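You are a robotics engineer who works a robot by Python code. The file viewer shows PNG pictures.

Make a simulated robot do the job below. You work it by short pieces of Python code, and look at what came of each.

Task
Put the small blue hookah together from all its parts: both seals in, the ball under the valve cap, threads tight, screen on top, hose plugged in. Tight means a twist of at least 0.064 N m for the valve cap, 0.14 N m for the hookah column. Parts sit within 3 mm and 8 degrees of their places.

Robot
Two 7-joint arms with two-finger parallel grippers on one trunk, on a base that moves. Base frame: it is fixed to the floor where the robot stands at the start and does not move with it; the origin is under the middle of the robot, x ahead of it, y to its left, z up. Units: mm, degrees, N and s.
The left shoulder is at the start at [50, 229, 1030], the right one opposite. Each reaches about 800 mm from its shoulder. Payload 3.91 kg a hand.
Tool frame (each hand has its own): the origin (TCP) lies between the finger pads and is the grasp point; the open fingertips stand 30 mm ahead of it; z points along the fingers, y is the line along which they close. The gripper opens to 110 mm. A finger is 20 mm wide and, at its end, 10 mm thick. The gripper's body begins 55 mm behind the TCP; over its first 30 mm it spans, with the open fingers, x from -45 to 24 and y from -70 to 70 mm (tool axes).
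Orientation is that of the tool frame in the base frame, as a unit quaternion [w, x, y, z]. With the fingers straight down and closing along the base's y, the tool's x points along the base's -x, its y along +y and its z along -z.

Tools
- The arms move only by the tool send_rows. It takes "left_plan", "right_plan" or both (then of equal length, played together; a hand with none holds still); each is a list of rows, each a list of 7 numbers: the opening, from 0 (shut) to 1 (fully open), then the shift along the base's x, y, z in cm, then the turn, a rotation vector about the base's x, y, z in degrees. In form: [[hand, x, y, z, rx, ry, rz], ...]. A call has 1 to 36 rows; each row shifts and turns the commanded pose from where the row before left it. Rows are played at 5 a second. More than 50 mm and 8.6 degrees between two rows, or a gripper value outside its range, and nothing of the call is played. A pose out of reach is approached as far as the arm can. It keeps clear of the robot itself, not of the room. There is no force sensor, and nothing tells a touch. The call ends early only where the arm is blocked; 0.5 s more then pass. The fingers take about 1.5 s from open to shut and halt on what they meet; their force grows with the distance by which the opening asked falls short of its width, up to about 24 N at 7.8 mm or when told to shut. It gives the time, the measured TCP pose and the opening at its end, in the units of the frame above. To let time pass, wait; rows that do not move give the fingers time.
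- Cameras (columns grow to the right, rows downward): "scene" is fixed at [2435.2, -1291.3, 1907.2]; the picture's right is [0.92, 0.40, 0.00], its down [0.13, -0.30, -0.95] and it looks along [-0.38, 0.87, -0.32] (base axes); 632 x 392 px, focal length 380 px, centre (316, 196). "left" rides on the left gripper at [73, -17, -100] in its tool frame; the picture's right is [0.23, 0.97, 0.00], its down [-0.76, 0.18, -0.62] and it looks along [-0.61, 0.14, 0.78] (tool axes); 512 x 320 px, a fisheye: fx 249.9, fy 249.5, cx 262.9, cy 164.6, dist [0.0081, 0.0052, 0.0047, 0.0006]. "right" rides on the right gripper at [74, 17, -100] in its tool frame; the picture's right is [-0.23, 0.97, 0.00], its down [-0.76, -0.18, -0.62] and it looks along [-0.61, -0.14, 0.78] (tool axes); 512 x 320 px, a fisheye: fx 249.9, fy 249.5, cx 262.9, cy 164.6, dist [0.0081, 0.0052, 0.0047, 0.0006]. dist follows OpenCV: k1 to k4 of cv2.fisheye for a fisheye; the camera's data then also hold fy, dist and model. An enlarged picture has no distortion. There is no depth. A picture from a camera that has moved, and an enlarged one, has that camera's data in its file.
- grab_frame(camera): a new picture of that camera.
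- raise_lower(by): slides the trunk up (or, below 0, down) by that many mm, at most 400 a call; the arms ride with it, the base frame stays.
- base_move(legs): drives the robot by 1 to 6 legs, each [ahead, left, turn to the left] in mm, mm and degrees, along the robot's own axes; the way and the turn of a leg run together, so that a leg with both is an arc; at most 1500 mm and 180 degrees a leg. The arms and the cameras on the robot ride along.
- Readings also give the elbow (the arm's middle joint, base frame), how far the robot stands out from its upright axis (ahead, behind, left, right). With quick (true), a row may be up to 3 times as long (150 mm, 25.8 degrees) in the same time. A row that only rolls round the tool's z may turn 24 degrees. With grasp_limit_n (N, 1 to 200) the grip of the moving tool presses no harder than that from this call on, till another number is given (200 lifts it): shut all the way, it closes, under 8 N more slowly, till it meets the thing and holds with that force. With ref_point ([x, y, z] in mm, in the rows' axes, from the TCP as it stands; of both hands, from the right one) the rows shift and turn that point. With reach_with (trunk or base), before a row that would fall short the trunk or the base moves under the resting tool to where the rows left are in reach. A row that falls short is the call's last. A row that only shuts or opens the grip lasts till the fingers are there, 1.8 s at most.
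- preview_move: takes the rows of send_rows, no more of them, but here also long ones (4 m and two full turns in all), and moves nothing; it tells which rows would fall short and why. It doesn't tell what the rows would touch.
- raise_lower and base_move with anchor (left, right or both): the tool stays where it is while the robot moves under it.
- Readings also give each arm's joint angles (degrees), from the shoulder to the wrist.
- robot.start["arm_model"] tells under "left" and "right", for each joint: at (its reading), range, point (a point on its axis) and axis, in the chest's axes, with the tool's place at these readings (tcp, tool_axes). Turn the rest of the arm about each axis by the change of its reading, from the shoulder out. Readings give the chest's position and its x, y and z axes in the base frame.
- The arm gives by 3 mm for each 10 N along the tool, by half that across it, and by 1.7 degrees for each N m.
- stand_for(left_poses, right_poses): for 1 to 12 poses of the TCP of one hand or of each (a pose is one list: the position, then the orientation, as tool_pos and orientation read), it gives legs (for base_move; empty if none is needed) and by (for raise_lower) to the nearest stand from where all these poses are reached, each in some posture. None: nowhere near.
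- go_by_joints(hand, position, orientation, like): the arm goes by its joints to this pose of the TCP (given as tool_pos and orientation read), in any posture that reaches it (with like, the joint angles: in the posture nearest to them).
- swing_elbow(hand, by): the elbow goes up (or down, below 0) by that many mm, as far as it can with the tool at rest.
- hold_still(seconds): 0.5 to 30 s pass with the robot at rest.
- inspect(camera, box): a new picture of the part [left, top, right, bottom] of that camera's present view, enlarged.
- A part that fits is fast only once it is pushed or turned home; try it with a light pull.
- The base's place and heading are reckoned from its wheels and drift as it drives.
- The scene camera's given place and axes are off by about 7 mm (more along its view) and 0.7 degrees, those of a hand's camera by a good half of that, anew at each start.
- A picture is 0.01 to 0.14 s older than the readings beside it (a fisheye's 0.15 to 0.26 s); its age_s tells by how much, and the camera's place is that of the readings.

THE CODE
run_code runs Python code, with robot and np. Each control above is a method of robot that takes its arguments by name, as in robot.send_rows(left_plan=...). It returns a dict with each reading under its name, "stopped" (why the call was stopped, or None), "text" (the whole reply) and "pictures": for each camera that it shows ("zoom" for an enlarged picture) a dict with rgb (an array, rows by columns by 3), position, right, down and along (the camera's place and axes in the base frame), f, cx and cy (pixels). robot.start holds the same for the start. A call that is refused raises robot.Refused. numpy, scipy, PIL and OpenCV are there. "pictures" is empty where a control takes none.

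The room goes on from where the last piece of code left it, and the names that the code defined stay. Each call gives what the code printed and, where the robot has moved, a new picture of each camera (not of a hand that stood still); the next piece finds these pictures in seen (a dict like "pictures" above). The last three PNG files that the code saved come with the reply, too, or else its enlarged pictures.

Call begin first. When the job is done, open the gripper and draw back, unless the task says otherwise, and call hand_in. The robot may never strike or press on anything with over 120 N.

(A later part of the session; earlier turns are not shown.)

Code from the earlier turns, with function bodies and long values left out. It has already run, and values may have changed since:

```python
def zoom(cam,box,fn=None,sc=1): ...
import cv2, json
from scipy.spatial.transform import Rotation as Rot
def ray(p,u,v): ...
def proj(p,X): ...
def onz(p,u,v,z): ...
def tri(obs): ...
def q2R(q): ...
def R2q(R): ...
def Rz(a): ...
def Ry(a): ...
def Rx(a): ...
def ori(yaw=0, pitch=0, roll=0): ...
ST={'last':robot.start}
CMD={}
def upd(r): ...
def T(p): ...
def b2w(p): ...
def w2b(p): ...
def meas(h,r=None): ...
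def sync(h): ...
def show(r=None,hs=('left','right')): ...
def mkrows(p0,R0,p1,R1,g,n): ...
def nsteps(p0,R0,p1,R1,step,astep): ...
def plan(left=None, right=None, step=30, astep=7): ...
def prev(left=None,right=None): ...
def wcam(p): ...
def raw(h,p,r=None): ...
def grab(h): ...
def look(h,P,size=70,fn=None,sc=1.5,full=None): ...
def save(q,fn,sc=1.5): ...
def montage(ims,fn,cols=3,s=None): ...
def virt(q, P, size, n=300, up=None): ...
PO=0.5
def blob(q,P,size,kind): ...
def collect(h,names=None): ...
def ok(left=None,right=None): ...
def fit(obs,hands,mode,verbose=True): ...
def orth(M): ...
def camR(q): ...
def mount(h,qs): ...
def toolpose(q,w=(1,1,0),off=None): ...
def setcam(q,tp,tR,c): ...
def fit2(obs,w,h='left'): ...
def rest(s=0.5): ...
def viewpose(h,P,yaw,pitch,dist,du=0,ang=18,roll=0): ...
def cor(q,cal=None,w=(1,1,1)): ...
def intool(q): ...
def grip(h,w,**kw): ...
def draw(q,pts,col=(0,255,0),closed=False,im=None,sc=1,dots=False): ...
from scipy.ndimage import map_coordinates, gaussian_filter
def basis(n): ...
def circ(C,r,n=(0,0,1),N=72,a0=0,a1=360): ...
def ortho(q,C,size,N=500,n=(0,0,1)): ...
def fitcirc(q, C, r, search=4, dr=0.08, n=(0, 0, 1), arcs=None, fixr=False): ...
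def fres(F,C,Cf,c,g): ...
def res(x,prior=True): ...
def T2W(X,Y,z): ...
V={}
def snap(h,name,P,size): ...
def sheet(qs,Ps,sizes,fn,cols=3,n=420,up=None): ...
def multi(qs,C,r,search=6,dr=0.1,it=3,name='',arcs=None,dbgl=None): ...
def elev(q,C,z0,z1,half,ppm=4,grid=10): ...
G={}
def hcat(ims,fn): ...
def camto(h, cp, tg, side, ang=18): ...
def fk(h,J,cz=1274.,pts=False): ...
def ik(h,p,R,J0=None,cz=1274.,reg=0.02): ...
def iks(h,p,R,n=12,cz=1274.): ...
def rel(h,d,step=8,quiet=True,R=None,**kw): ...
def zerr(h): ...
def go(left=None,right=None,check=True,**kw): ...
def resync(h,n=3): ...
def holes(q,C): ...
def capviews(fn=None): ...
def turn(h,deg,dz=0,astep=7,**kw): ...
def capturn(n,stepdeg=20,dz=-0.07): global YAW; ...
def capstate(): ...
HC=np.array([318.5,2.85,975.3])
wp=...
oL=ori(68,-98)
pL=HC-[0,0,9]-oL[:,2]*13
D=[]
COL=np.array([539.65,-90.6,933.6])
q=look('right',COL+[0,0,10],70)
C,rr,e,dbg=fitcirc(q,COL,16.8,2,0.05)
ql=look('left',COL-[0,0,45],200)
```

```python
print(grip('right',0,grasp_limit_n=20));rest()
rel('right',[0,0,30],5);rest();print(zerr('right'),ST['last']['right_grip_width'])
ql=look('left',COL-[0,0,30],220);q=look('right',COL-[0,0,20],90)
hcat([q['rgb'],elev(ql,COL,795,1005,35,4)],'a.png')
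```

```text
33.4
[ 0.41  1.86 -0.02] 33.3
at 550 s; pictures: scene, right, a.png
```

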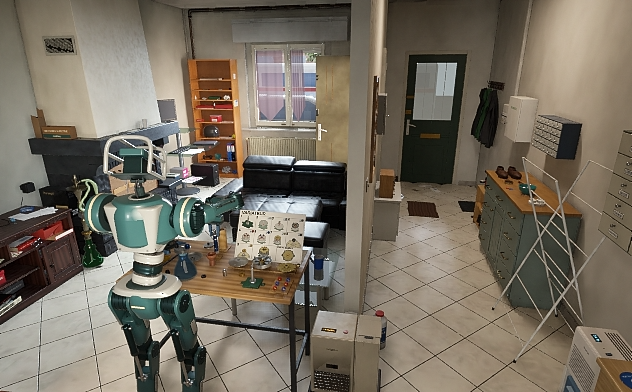

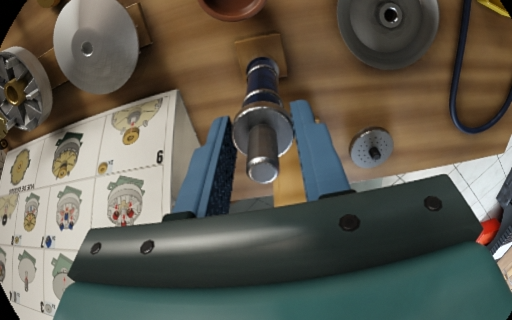

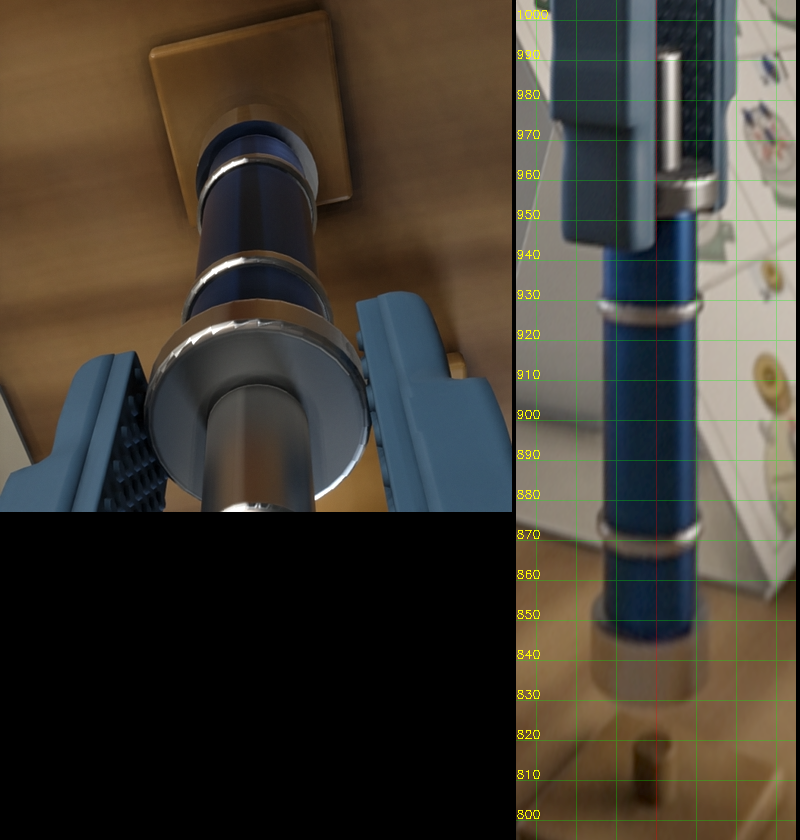

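```python
rel('right',[0,0,175],20)
go(left=(pL+[-1.3,0,0.7],oL),step=12);rest()
ql=look('left',HC,130);C,rr,e,dbg=fitcirc(ql,HC+[0,0,12.1],4.9,3,0.1);print(C,rr,e,ql['TP'],ql['TR'].T@(C-ql['TP']),ql['TR'].T@(HC-ql['TP']))
hcat([elev(ql,HC,945,1010,50,6),dbg],'a.png')
for yaw in (95,85,75):
    print(yaw,ok(right=[([430,-40,1155],ori(40,0)),([HC[0],HC[1],1155],ori(yaw,0)),([HC[0],HC[1],1118],ori(yaw,0)),(None,ori(-40,0)),(None,ori(-150,0)),(None,ori(-235,0))]))
```

```text
l [321.4  12.8 963.5] d [-0.62 -1.99 -1.69] dR [-0.34, 0.17, -0.0] w 109.7 J [  50   35  -97   83   -4   64 -131] E [ 249.  394. 1104.]
t 553.9 chest [  -0.33    0.71 1274.9 ] stopped None
[319.06   4.2  987.4 ] 5.23871916967712 0.07617038824527972 [321.77  14.92 963.91] [21.67 -1.48 14.21] [ 9.49 -1.48 13.93]
PREVIEW: right hand would fall short: row 6 (row 6: joint 6, 7 at its end (1 is at the shoulder); short by 24.0 mm and 2.0 degrees; another posture of the arm reaches the last pose; with reach_with the robot looks for a place from which the rows are in reach)
95 False
85 True
75 True
at 554 s; pictures: scene, right, left, a.png
```

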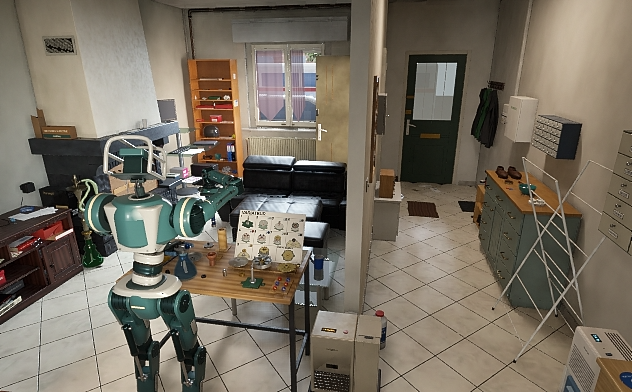

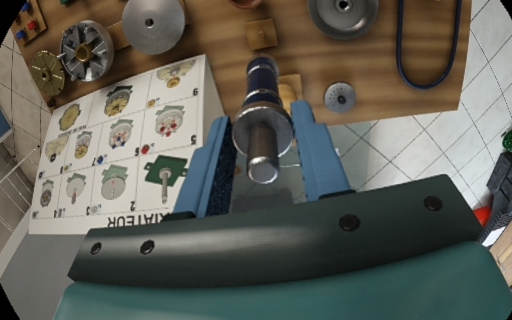

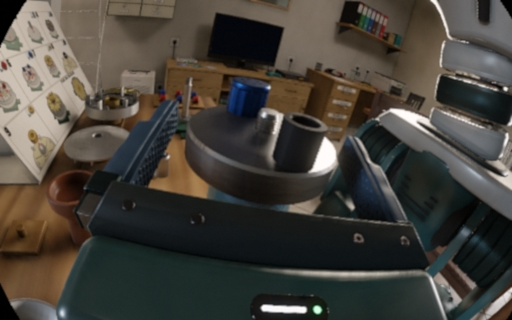

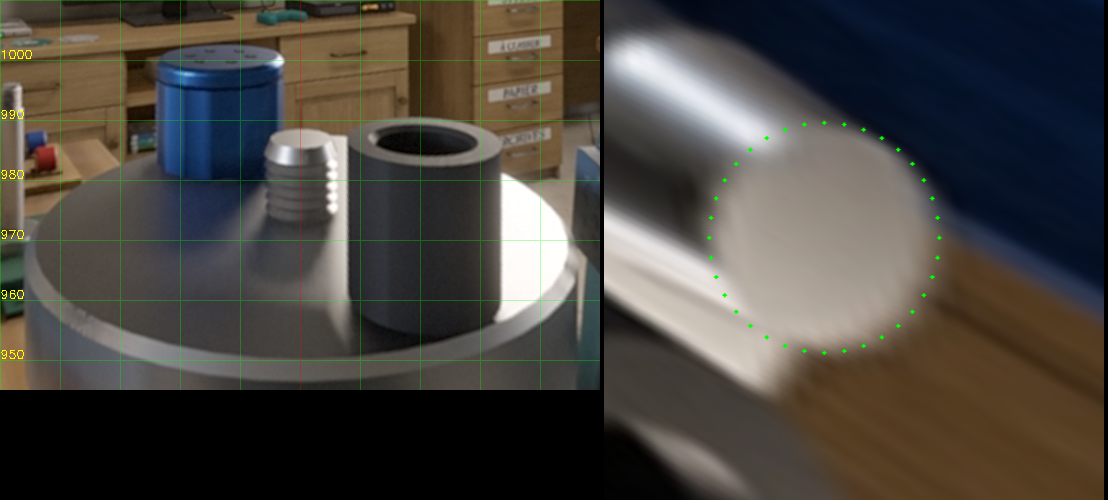

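```python
rel('left',oL[:,1]*-1.4+[0,0,1.0]);rest();print(grip('left',0,grasp_limit_n=200));rest()
go(right=[([430,-40,1155],ori(40,0)),([HC[0],HC[1]-1,1155],ori(82,0))],step=20,astep=6)
rel('right',[0,0,-21],6);rest(1);RY=82
def colviews(fn):
    ql=look('left',HC+[0,0,22],75);qr=look('right',HC+[0,0,20],90)
    im=draw(qr,circ(HC,41.5),closed=True);tp=qr['TP']
    im=draw(qr,circ([HC[0],HC[1],tp[2]-141.7],15),(255,0,0),closed=True,im=im);im=draw(qr,circ([HC[0],HC[1],tp[2]-141.7+14],15),(255,0,0),closed=True,im=im)
    hcat([elev(ql,HC,965,1025,28,9),im],fn);print(tp,zerr('right'),zerr('left'))
    return ql,qr
ql,qr=colviews('a.png')
```

```text
85.5
r [ 318.32    4.51 1151.8 ] d [-0.18  2.66 -3.2 ] dR [0.45, -0.09, -0.18] w 33.3 J [ 102   16  -88  115  -77   89 -163] E [ 346. -296. 1337.]
t 560.3 chest [  -0.43    0.73 1274.5 ] stopped None
[ 318.74    3.48 1132.98] [ 0.44  2.55 -1.42] [ 0.6   0.53 -0.82]
at 563 s; pictures: scene, right, left, a.png
```

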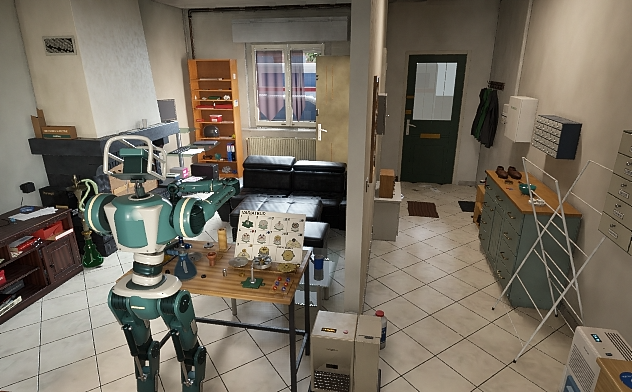

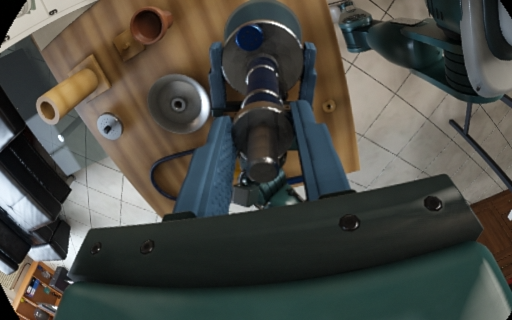

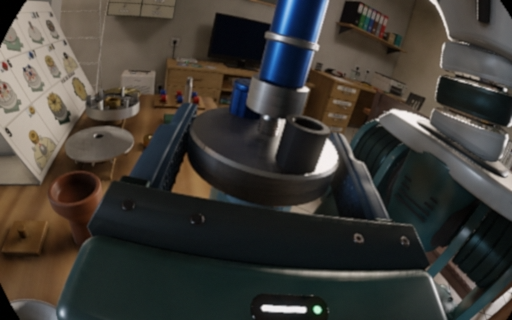

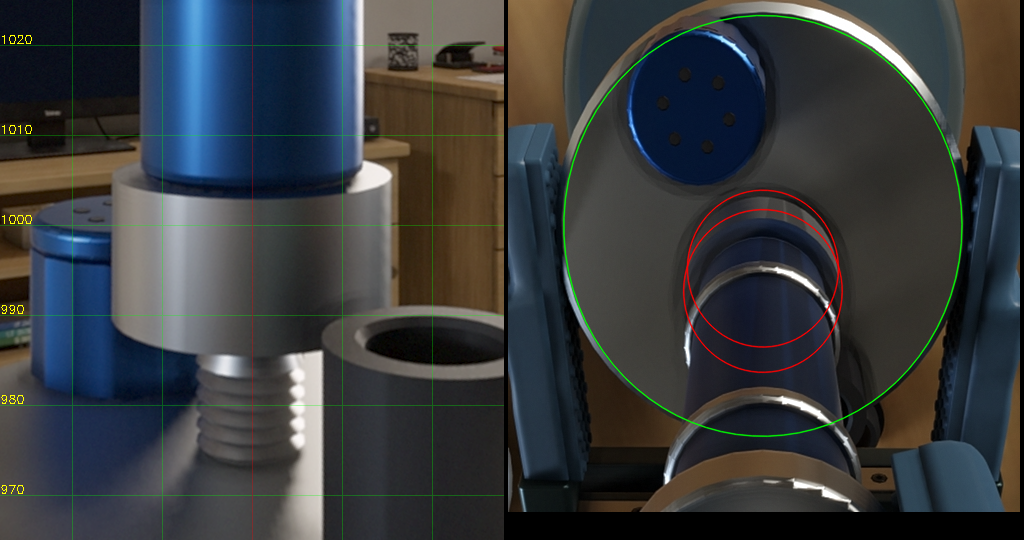

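```python
qr=look('right',HC+[0,0,25],45);zb=qr['TP'][2]-141.7;D=[]
for z,r in ((zb,15),(zb+14,15),(zb+14,12)):
    C,rr,e,dbg=fitcirc(qr,[HC[0],HC[1]+1,z],r,1.6,0.03,arcs=[(200,330)],fixr=True);print(C,rr,e);D.append(dbg)
q2=look('right',HC,100);C,rr,e,dbg=fitcirc(q2,HC,41.5,2,0.02);print('hub',C,rr,e)
montage(D,'a.png',3)
```

```text
[319.13   3.85 991.28] 15.0 0.037610132335946726
[ 319.26    4.07 1005.28] 15.0 0.0582343913817375
[ 319.26    4.29 1005.28] 12.0 0.03137396958209519
hub [318.53   2.68 975.3 ] 41.80481195064879 0.12177948542576848
at 563 s; pictures: a.png
```

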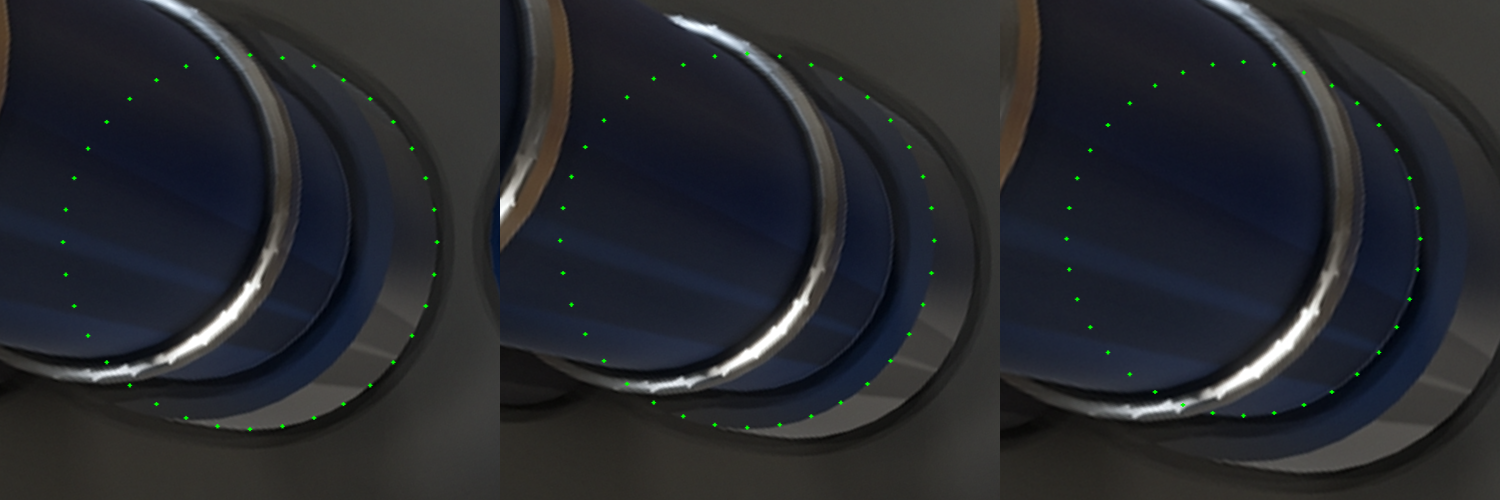

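```python
rel('right',[-0.65,-1.25,-2],2);rest()
ims=[]
for d in (-4,-3,-2):
    rel('right',[0,0,d],2);rest();print(CMD['right'][0],zerr('right'),ST['last']['right_grip_width']);ims.append(elev(look('left',HC+[0,0,15],60),HC,962,1010,24,9))
hcat(ims,'a.png')
```

```text
[ 317.85    0.6  1128.  ] [ 0.64  2.61 -2.09] 33.3
[ 317.85    0.6  1125.  ] [ 1.21  2.29 -2.45] 33.3
[ 317.85    0.6  1123.  ] [ 1.38  2.45 -0.5 ] 33.3
at 567 s; pictures: scene, right, a.png
```

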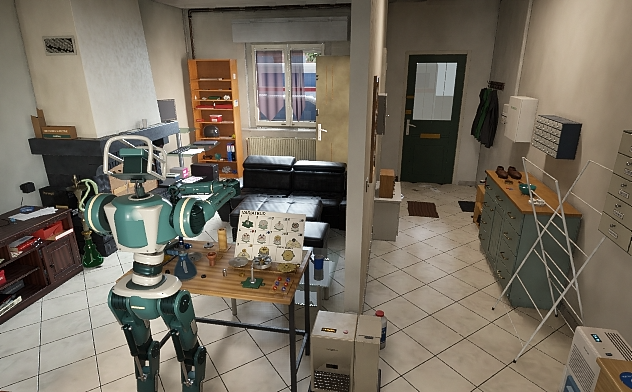

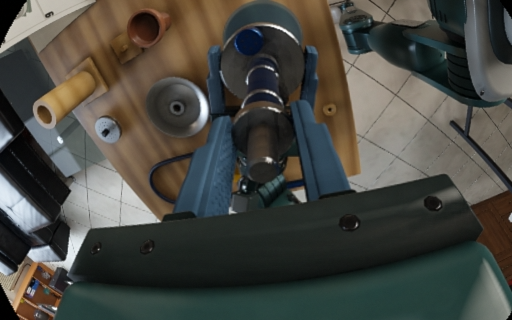

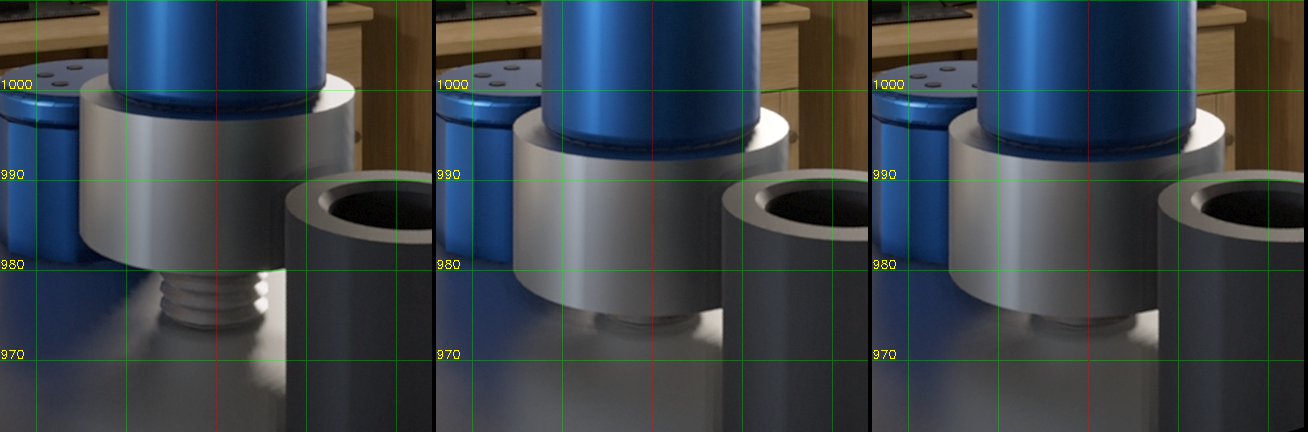

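```python
fL=grab('left');QREF=look('left',HC+[0,0,15],60,full=fL)
u,v=proj(fL,HC+[0,0,15])[0];s_=60/np.linalg.norm(HC+[0,0,15]-fL['position'])*fL['f']/2
BOXL=[int(round(u-s_)),int(round(v-s_)),int(round(u+s_)),int(round(v+s_))]
def lview():
    p=robot.inspect(camera='left',box=BOXL)['pictures']['zoom'];k=dict(QREF);k['rgb']=p['rgb'];k['cx'],k['cy'],k['f']=p['cx'],p['cy'],p['f'];return k
def footz(k,z0):
    # height of the top edge of the foot collar (r=15), on the side facing the left camera
    az=np.degrees(np.arctan2(*(k['position']-HC)[[1,0]]));I=gaussian_filter(k['rgb'].astype(float),(1,1,0));I=I[...,0]-0.6*I[...,2]
    zs=np.arange(z0-2.5,z0+2.5,0.03);pr=[]
    for z in zs:
        uv=proj(k,circ([HC[0],HC[1],z],15,N=30,a0=az-45,a1=az+10))-PO;pr.append(map_coordinates(I,[uv[:,1],uv[:,0]],order=1).mean())
    g=np.abs(np.gradient(gaussian_filter(np.array(pr),2)));return zs[g.argmax()]
def rstate():
    q=grab('right');tp,tR=toolpose(q,(1,1,0));return tp-CMD['right'][0],Rot.from_matrix(tR@CMD['right'][1].T).as_rotvec(degrees=True)
FZ=footz(lview(),995);TOT=0;print(FZ)
def colturn(n,st,pitch=1.75,stop=True):
    global RY,TOT,FZ
    ims=[]
    for i in range(n):
        turn('right',-st,-pitch*st/360);RY-=st;TOT+=st;rest()
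        k=lview();z=footz(k,FZ);e,tw=rstate()
        print(TOT,'yaw',RY,'foot',round(z,2),'dz/turn',round((FZ-z)*360/st,2),'err',e,'tw',tw,ST['last']['right_grip_width'],round(ST['last']['right_joint angles'][6]+RY,1));FZ=z
        ims.append(elev(k,HC,962,1010,24,5))
    hcat(ims[-7:],'a.png')
colturn(7,45)
```

```text
996.1599999999967
45 yaw 37 foot 995.91 dz/turn 2.0 err [ 0.77  2.61 -0.42] tw [ 0.46 -0.18 -0.07] 33.3 -80.6
90 yaw -8 foot 995.69 dz/turn 1.76 err [ 0.61  2.2  -0.67] tw [ 0.43 -0.37 -0.19] 33.3 -80.9
135 yaw -53 foot 995.47 dz/turn 1.76 err [1.17 3.25 0.29] tw [-0.12 -0.51 -0.06] 33.3 -81.3
180 yaw -98 foot 995.25 dz/turn 1.76 err [ 0.71  2.62 -0.43] tw [-0.2  -0.21 -0.18] 33.3 -82.1
225 yaw -143 foot 995.03 dz/turn 1.76 err [ 0.47  3.03 -0.04] tw [-0.26  0.04 -0.13] 33.3 -83.8
270 yaw -188 foot 994.81 dz/turn 1.76 err [ 1.46  2.84 -0.55] tw [-0.05  0.37 -0.1 ] 33.3 -86.1
315 yaw -233 foot 994.56 dz/turn 2.0 err [ 1.34  2.13 -0.78] tw [ 0.38  0.5  -0.25] 33.3 -88.6
at 583 s; pictures: scene, right, a.png
```

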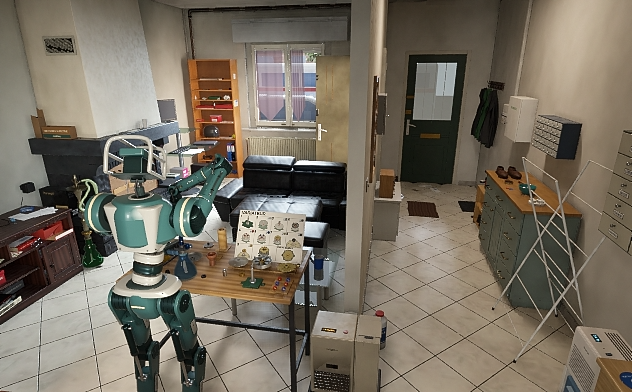

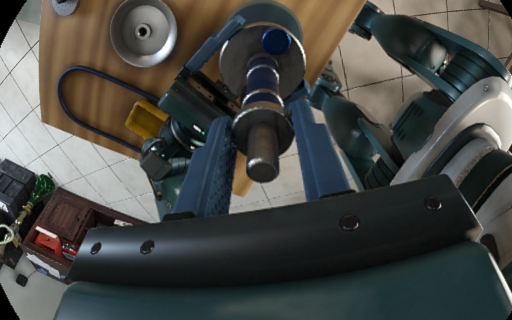

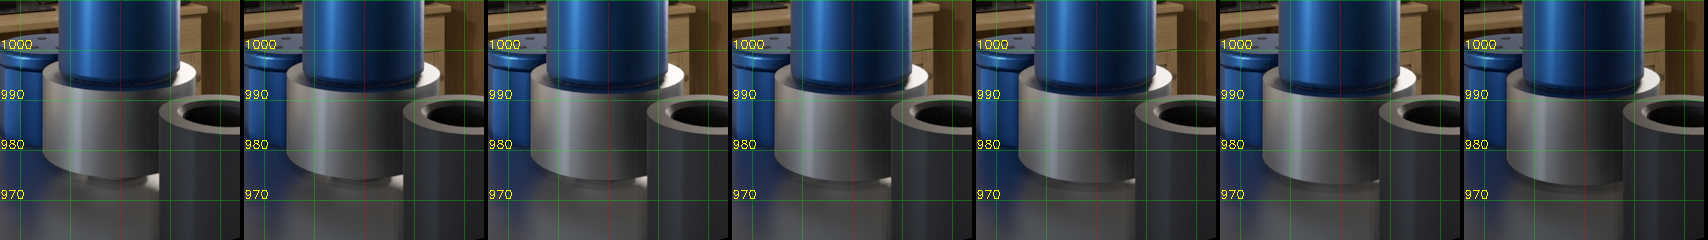

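```python
def colregrip(N=20):
    global RY
    rel('right',[0,0,0.8],2);grip('right',50);back=82-RY
    turn('right',back/2,astep=8.5);turn('right',back/2,astep=8.5);RY=82;rest()
    q=look('right',CMD['right'][0]-[0,0,15],60);z=FZ+(933.6-823)-1
    C,rr,e,dbg=fitcirc(q,[HC[0],HC[1],z],16.9,2,0.03);d=C-q['TP'];print('collar',C,round(rr,2),'rel',d,zerr('right'))
    if 0.4<np.linalg.norm(d[:2])<2.5: rel('right',[d[0],d[1],0])
    print(grip('right',0,grasp_limit_n=N));rel('right',[0,0,-0.6],2);rest()
colregrip();colturn(7,45)
```

```text
collar [ 319.12    2.8  1104.16] 17.14 rel [  0.6    0.88 -17.94] [ 1.02  2.11 -0.16]
33.3
360 yaw 37 foot 994.34 dz/turn 1.76 err [ 0.11  2.16 -0.39] tw [ 0.58 -0.39 -0.16] 33.3 -80.3
405 yaw -8 foot 994.09 dz/turn 2.0 err [-0.05  2.59 -0.34] tw [ 0.04 -0.53 -0.1 ] 33.3 -80.7
450 yaw -53 foot 993.84 dz/turn 2.0 err [-0.31  2.77 -0.56] tw [-0.41 -0.66 -0.15] 33.3 -80.8
495 yaw -98 foot 993.59 dz/turn 2.0 err [ 0.78  2.6  -0.1 ] tw [-0.45 -0.22 -0.25] 33.3 -82.1
540 yaw -143 foot 993.34 dz/turn 2.0 err [ 0.58  3.11 -1.18] tw [-0.56  0.12 -0.26] 33.3 -83.4
585 yaw -188 foot 993.12 dz/turn 1.76 err [1.65 3.35 0.34] tw [-0.28  0.63 -0.37] 33.3 -85.8
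630 yaw -233 foot 992.9 dz/turn 1.76 err [0.76 3.49 0.44] tw [ 0.07  0.6  -0.49] 33.3 -88.4
at 612 s; pictures: scene, a.png
```

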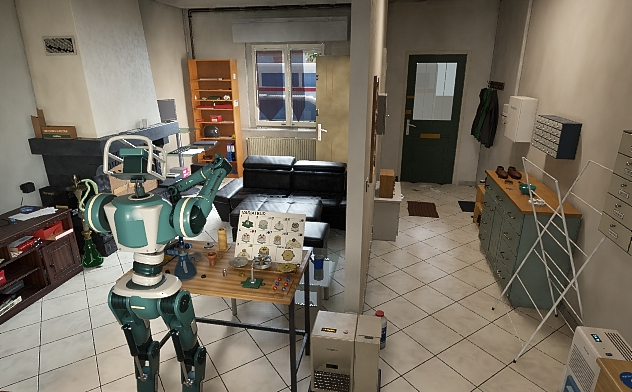

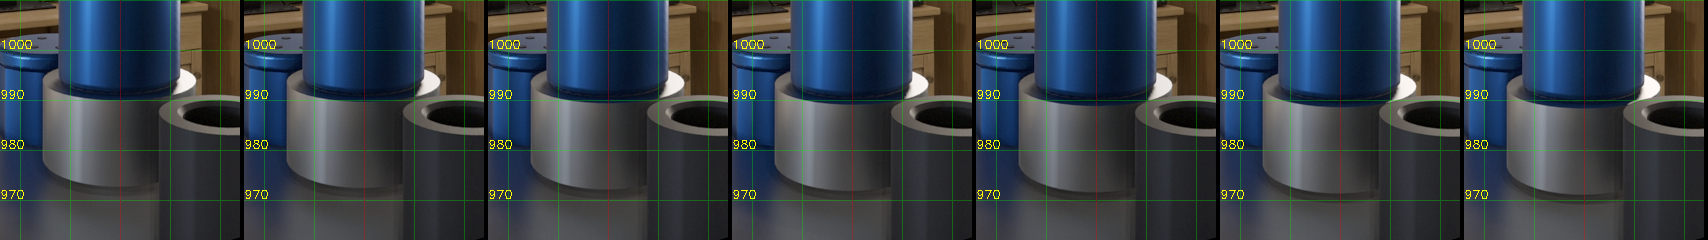

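```python
def footz(k,z0):
    az=np.degrees(np.arctan2(*(k['position']-HC)[[1,0]]));I=gaussian_filter(k['rgb'].astype(float),(1,1,0));I=I[...,0]-0.6*I[...,2]
    zs=np.arange(z0-1.5,z0+1.5,0.01);pr=[]
    for z in zs:
        uv=proj(k,circ([HC[0],HC[1],z],15,N=60,a0=az-45,a1=az+10))-PO;pr.append(map_coordinates(I,[uv[:,1],uv[:,0]],order=1).mean())
    g=np.abs(np.gradient(gaussian_filter(np.array(pr),6)));w=np.maximum(g-0.6*g.max(),0);return float((w*zs).sum()/w.sum())
FZ=footz(lview(),FZ)
def colturn(n,st,pitch=1.75):
    global RY,TOT,FZ
    ims=[]
    for i in range(n):
        turn('right',-st,-pitch*st/360);RY-=st;TOT+=st;rest()
        k=lview();z=footz(k,FZ);e,tw=rstate();rate=(FZ-z)*360/st
        print(TOT,'yaw',RY,'foot',round(z,2),'dz/turn',round(rate,2),'err',e,'tw',tw,ST['last']['right_grip_width'],round(ST['last']['right_joint angles'][6]+RY,1));FZ=z
        ims.append(elev(k,HC,962,1010,24,5))
        if rate<1.0: break
    hcat(ims[-7:],'a.png')
colregrip();colturn(9,35)
```

```text
collar [ 319.1     3.03 1102.51] 16.94 rel [  0.83   0.01 -18.58] [-0.19  2.41  0.33]
33.1
665 yaw 47 foot 992.71 dz/turn 2.0 err [0.75 2.18 1.36] tw [ 0.41 -0.1  -0.32] 33.0 -80.2
700 yaw 12 foot 992.55 dz/turn 1.7 err [-0.04  2.52  1.53] tw [ 0.12 -0.47 -0.19] 33.0 -80.3
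735 yaw -23 foot 992.39 dz/turn 1.64 err [0.13 2.88 2.26] tw [-0.12 -0.5  -0.33] 33.0 -80.7
770 yaw -58 foot 992.21 dz/turn 1.89 err [0.52 2.56 1.82] tw [-0.39 -0.26 -0.23] 33.0 -81.3
805 yaw -93 foot 992.04 dz/turn 1.65 err [0.03 2.36 1.97] tw [-0.51  0.05 -0.37] 33.0 -82.1
840 yaw -128 foot 991.87 dz/turn 1.78 err [1.17 1.83 1.01] tw [-0.34  0.32 -0.05] 33.0 -83.7
875 yaw -163 foot 991.7 dz/turn 1.72 err [1.08 2.62 2.16] tw [-0.28  0.26 -0.4 ] 33.0 -84.3
910 yaw -198 foot 991.53 dz/turn 1.83 err [0.82 1.79 1.98] tw [-0.21  0.54 -0.3 ] 33.0 -86.4
945 yaw -233 foot 991.36 dz/turn 1.68 err [1.32 1.74 1.94] tw [ 0.34  0.62 -0.23] 33.0 -88.7
at 643 s; pictures: scene, a.png
```

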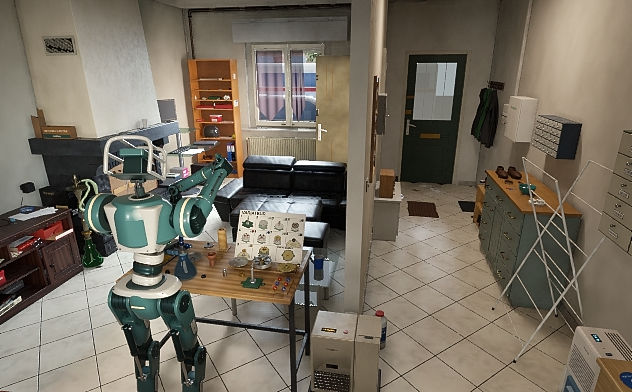

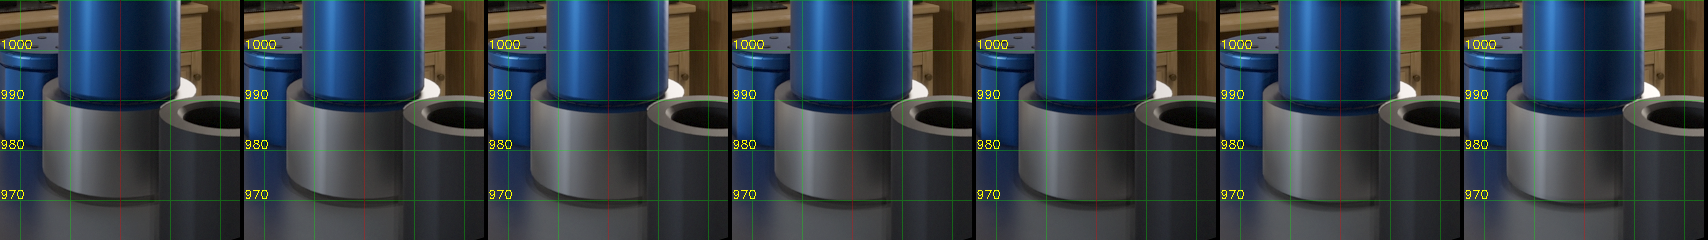

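```python
colregrip(18);FZ=footz(lview(),FZ);colturn(12,20)
```

```text
collar [ 318.81    1.9  1100.96] 16.89 rel [ -0.49  -0.96 -19.77] [0.01 2.18 1.78]
33.3
965 yaw 62 foot 991.27 dz/turn 1.67 err [-0.26  2.18  2.85] tw [ 0.4   0.26 -0.07] 33.5 -80.6
985 yaw 42 foot 991.17 dz/turn 1.76 err [0.22 2.05 3.03] tw [ 0.43  0.03 -0.33] 33.5 -80.4
1005 yaw 22 foot 991.07 dz/turn 1.78 err [-0.81  2.3   3.27] tw [ 0.47 -0.17 -0.24] 33.5 -80.6
1025 yaw 2 foot 990.98 dz/turn 1.67 err [-0.83  2.84  2.42] tw [ 0.48 -0.27 -0.5 ] 33.5 -80.4
1045 yaw -18 foot 990.87 dz/turn 1.91 err [-0.22  2.8   2.85] tw [ 0.17 -0.54 -0.43] 33.5 -80.5
1065 yaw -38 foot 990.79 dz/turn 1.55 err [-0.27  2.79  3.07] tw [ 0.17 -0.62 -0.01] 33.5 -81.1
1085 yaw -58 foot 990.74 dz/turn 0.94 err [1.03 1.94 3.79] tw [-0.11 -0.12 -0.15] 32.8 -81.6
at 665 s; pictures: scene, right, a.png
```

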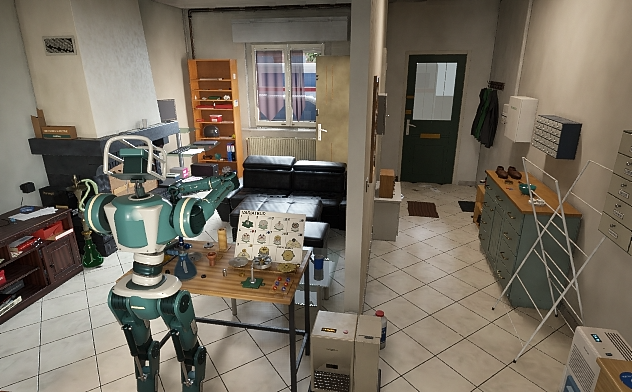

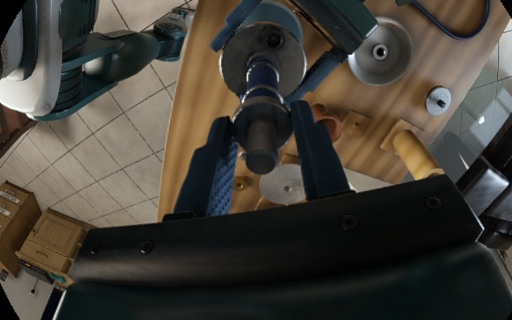

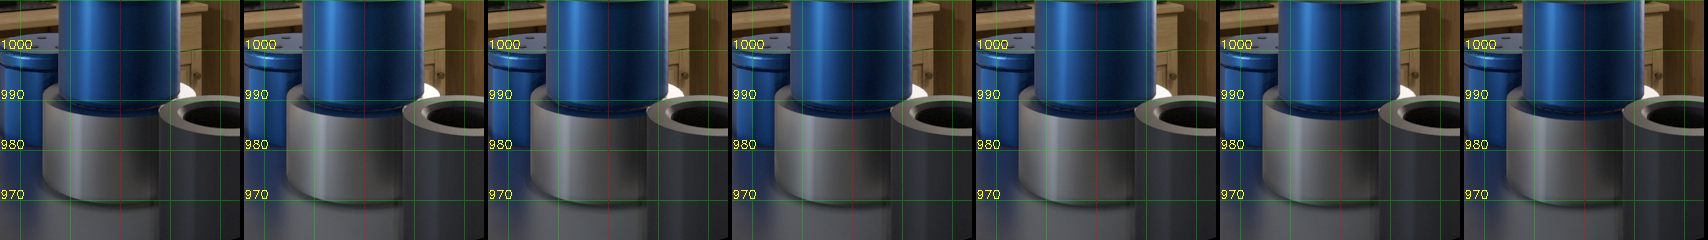

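```python
grip('right',0,grasp_limit_n=200);rest()
ims=[];hs=[]
for i in range(4):
    turn('right',-5,0);RY-=5;TOT+=5;rest()
    k=lview();z=footz(k,FZ);e,tw=rstate();ql=grab('left');tpl,tRl=toolpose(ql,(1,1,0))
    print(TOT,'foot',round(z,3),'err',e,'tw',tw,ST['last']['right_grip_width'],round(ST['last']['right_joint angles'][6]+RY,1),'L',Rot.from_matrix(tRl@CMD['left'][1].T).as_rotvec(degrees=True));FZ=z
    ims.append(elev(k,HC,962,1010,24,7));q=look('right',[HC[0],HC[1],1101],50);hs.append(ortho(q,[HC[0],HC[1],1101],44,336))
grip('right',50);rest()
for i in range(3):
    rel('right',[0,0,4],4);rest();e,tw=rstate();print('free',e,tw,round(ST['last']['right_joint angles'][6]+RY,1),round(footz(lview(),FZ),3))
hcat([np.vstack([a,b]) for a,b in zip(ims,hs)],'a.png')
```

```text
1090 foot 990.723 err [0.96 2.07 3.75] tw [-0.07 -0.07  0.06] 32.9 -81.8 L [-0.31  0.17 -0.3 ]
1095 foot 990.711 err [1.09 2.1  3.87] tw [-0.1  -0.08  0.16] 33.0 -82.1 L [-0.3   0.24 -0.51]
1100 foot 990.708 err [1.08 2.21 2.88] tw [-0.05 -0.08  0.86] 32.8 -82.8 L [-0.31  0.27 -0.8 ]
1105 foot 990.705 err [0.09 2.14 3.35] tw [-0.16 -0.01  0.22] 32.9 -82.2 L [-0.32  0.27 -0.66]
free [0.2  2.44 3.97] [-0.1   0.01 -0.31] -81.9 990.708
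free [-0.22  2.03  3.11] [-0.1  -0.   -0.33] -81.9 990.709
free [-0.35  1.57  3.21] [-0.09 -0.04 -0.3 ] -82.1 990.709
at 675 s; pictures: scene, right, a.png
```

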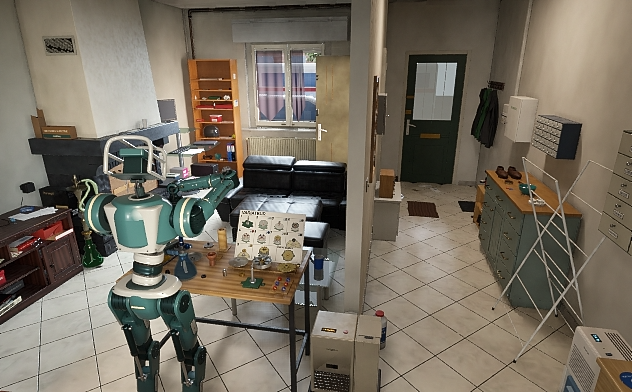

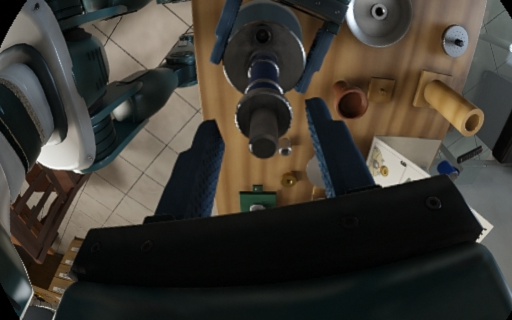

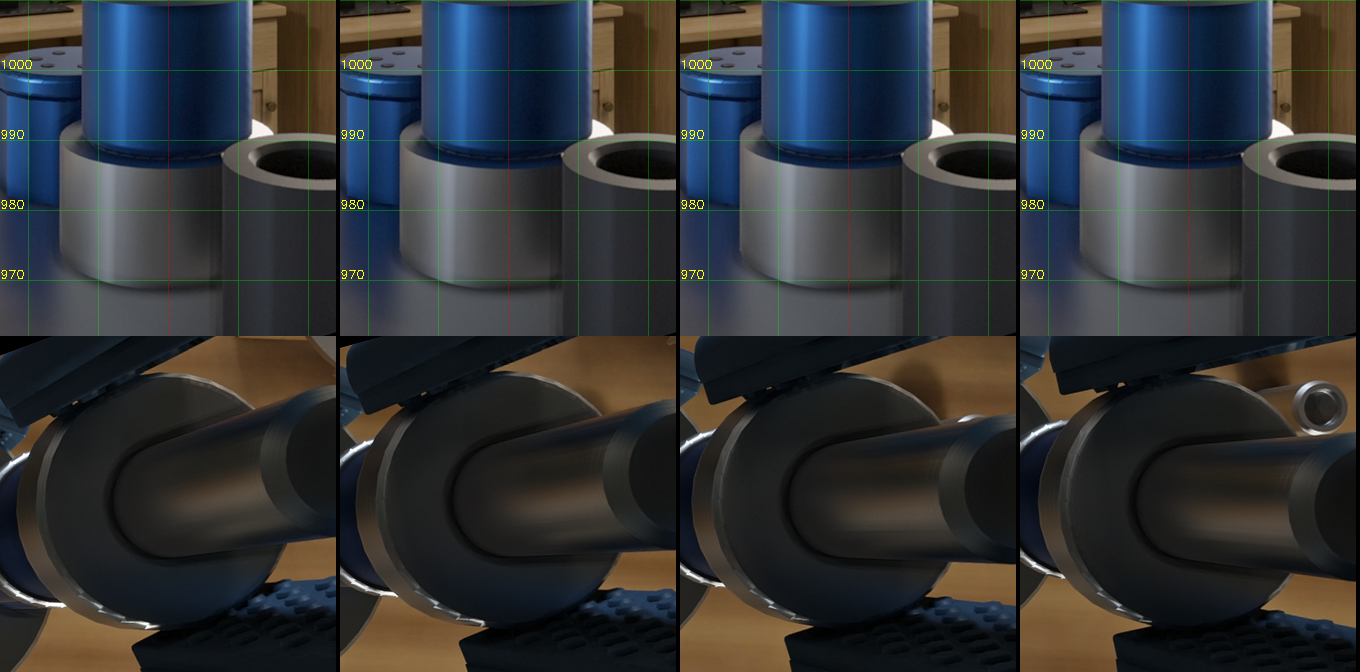

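```python
grip('left',110);rest()
rel('left',-oL[:,2]*120+[0,0,20],15)
rel('right',[0,0,55],12);grip('right',110);resync('right',3)
SP=np.array([318.8,2.8,1131.]);V['sp']=[look('right',SP-[0,0,10],60)]
go(right=([335,-50,1185],ori(-150,-10)),quiet=True);rest();V['sp'].append(look('right',SP-[0,0,10],60))
go(right=([345,-130,1185],ori(-100,-45)),quiet=True);rest();V['sp'].append(look('right',SP-[0,0,10],60))
D=[];G['sp']=multi(V['sp'],SP,5.7,3,0.08,it=2,name='spigot',dbgl=D)
p,o=camto('right',[315,-305,1130],[319,3,1120],(1,0,-1));OBSV=(p,o)
go(right=[([345,-210,1180],ori(-140,-45)),(p,o)],astep=8)
TR=np.array([513.4,58.5,813.]);G['boss']=multi(V['tray'],TR,14,3,0.1,it=2,name='boss',dbgl=D)
go(left=[([420,170,1000],ori(50,-50)),([480,120,930],ori(0,-10)),([TR[0],TR[1],880],ori(0,0),44/110)],astep=7);rest()
q=look('left',TR,75);V['tray'].append(q);C,rr,e,dbg=fitcirc(q,G['boss'][0],G['boss'][1],3);print(C,rr,e,q['TP']);D+=[dbg,q]
montage(D,'a.png',4,330)
```

```text
[[-0.57  2.58  2.76 -0.1   0.01 -0.29]
 [-0.02  2.5   2.86 -0.09  0.01 -0.34]
 [ 1.25  3.27  2.59 -0.14  0.02 -0.3 ]]
spigot [ 318.7     3.64 1131.32] r [5.92 5.98 5.89] miss [0.5, 0.3, 0.2] rms [0.07 0.07 0.06]
PREVIEW: right hand would fall short: row 2, 3 (row 2: joint 4 at its end (1 is at the shoulder); short by 26.0 mm and 14.0 degrees; another posture of the arm reaches the last pose; with reach_with the robot looks for a place from which the rows are in reach)
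Traceback (most recent call last):
  File "code88", line 10, in <module>
    go(right=[([345,-210,1180],ori(-140,-45)),(p,o)],astep=8)
    ~~^^^^^^^^^^^^^^^^^^^^^^^^^^^^^^^^^^^^^^^^^^^^^^^^^^^^^^^
  File "code56", line 4, in go
    if check and not ok(left,right): raise RuntimeError('preview failed, nothing moved')
                                     ^^^^^^^^^^^^^^^^^^^^^^^^^^^^^^^^^^^^^^^^^^^^^^^^^^^
RuntimeError: preview failed, nothing moved
at 690 s; pictures: scene, right, left, 1762_zoom.png, 1767_zoom.png, 1772_zoom.png
```

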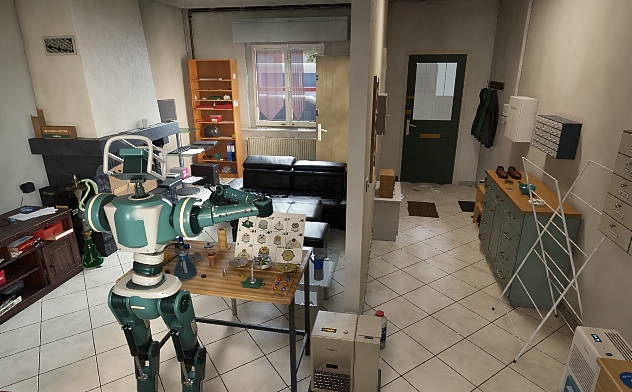

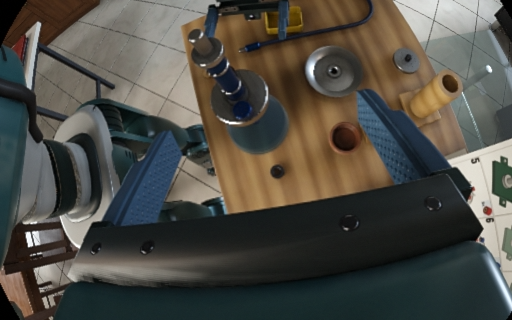

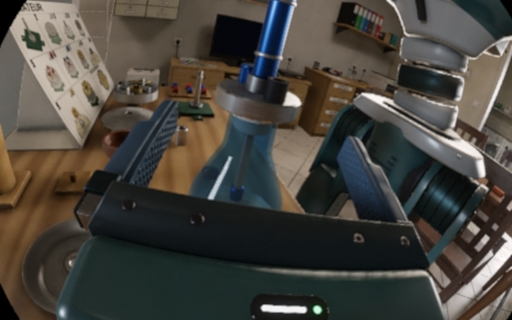

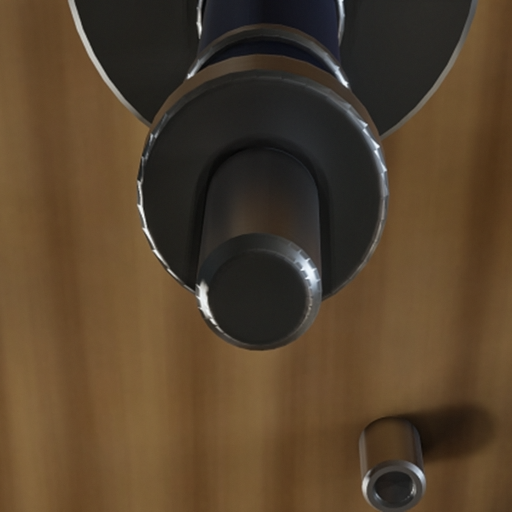

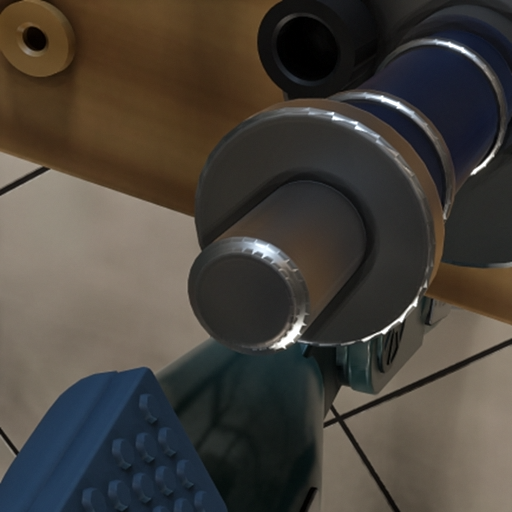

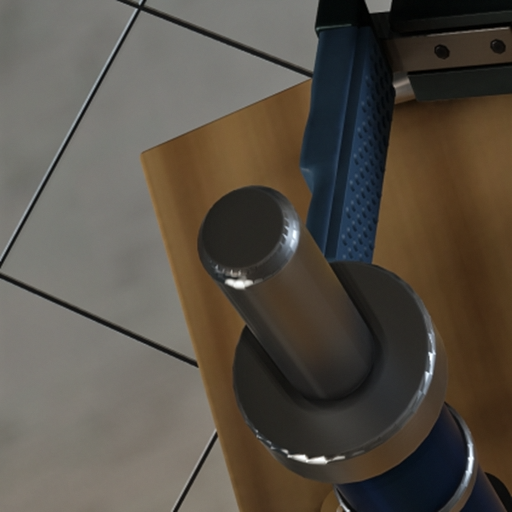

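```python
SP=np.array([318.7,3.3,1131.2])
p,o=camto('right',[345,-265,1135],[319,3,1122],(0.5,0,1),12);OBSV=(p,o);print(p,p-190*o[:,2])
go(right=[([350,-170,1150],ori(-95,-75)),(p,o)],astep=8)
TR=np.array([513.4,58.5,813.]);G['boss']=multi(V['tray'],TR,14,3,0.1,it=2,name='boss',dbgl=D)
go(left=[([420,170,1000],ori(50,-50)),([480,120,930],ori(0,-10)),([TR[0],TR[1],880],ori(0,0),44/110)],astep=7);rest()
q=look('left',TR,75);V['tray'].append(q);C,rr,e,dbg=fitcirc(q,G['boss'][0],G['boss'][1],3);print(C,rr,e,q['TP']);D+=[dbg,q]
montage(D[3:],'a.png',5,330)
```

```text
[ 299.19 -161.55 1095.17] [ 299.72 -349.72 1068.83]
r [ 297.6  -163.08 1095.8 ] d [-1.59 -1.53  0.63] dR [-0.26, 0.18, -0.16] w 110.2 J [  64   78 -105  119   11   55 -111] E [ 122. -530. 1237.]
t 692.4 chest [  -1.84    0.07 1275.1 ] stopped None
boss [512.8   58.42 810.92] r [14.02 14.   14.07] miss [0.4, 0.2, 0.6] rms [0.04 0.06 0.04]
l [514.06  57.37 879.3 ] d [ 0.66 -1.13 -0.7 ] dR [-0.05, 0.25, -0.22] w 43.9 J [  83    8 -121   64  -82   58 -124] E [ 354.  261. 1226.]
t 697.0 chest [  -0.31    0.39 1273.8 ] stopped None
[511.24  58.43 810.92] 13.95629135757921 0.026024139924547156 [513.68  57.12 880.1 ]
at 697 s; pictures: scene, right, left, a.png
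```

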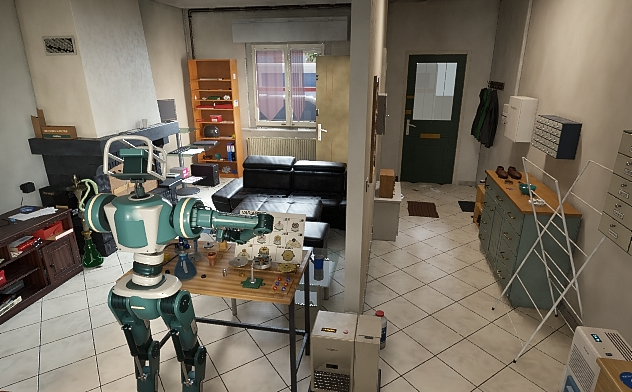

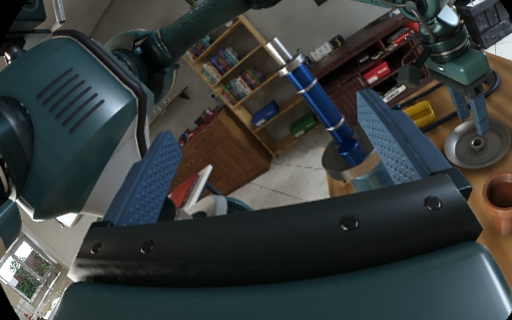

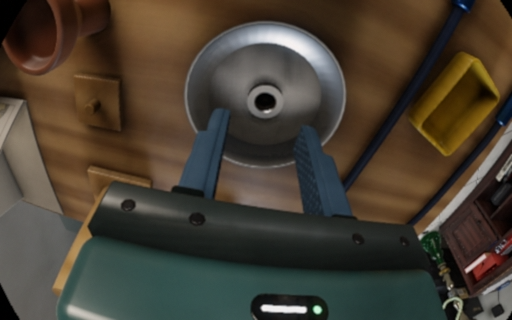

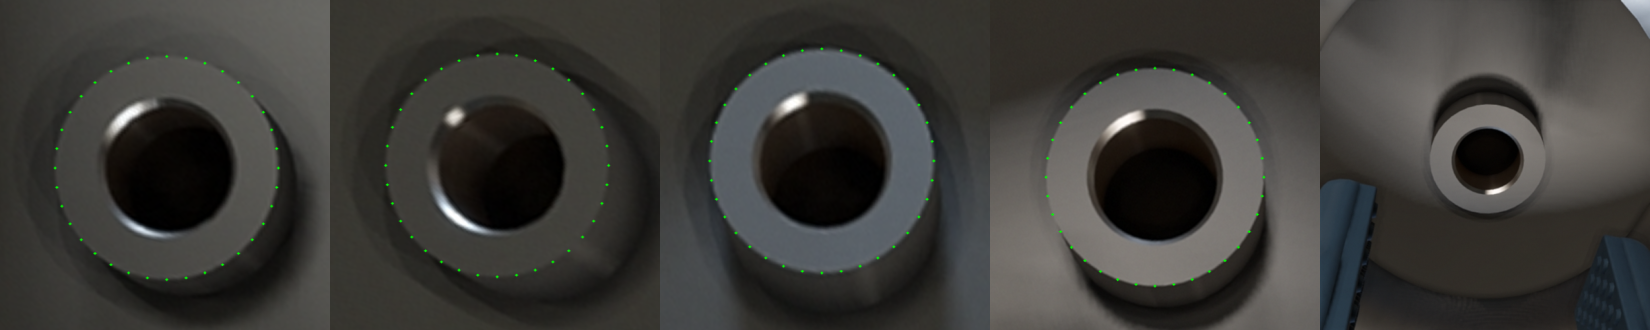

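```python
go(left=([511.3,59.6,833.5],None),step=10);rest()
q=look('left',TR,70);C,rr,e,dbg=fitcirc(q,[512,58.4,810.3],14,3);print(C,rr,e,q['TP'],zerr('left'))
C2,rr2,e,dbg2=fitcirc(q,[C[0],C[1],802.5],14,2,arcs=[(130,230)],fixr=True);print(C2,e)
qr=look('right',TR,150)
montage([q,dbg2,virt(qr,TR,110,512)],'a.png',3)
```

```text
l [510.85  58.52 831.3 ] d [-0.45 -1.08 -2.2 ] dR [-0.12, 0.34, -0.22] w 43.9 J [  77    6 -122   58  -83   55 -127] E [ 351.  247. 1194.]
t 698.9 chest [  -0.29    0.49 1273.8 ] stopped None
[512.18  57.87 810.3 ] 13.972963271016027 0.02936296494781216 [511.46  58.9  832.6 ] [ 0.2  -1.12 -1.39]
[512.21  57.85 802.5 ] 0.03111280027625123
at 699 s; pictures: scene, left, a.png
```

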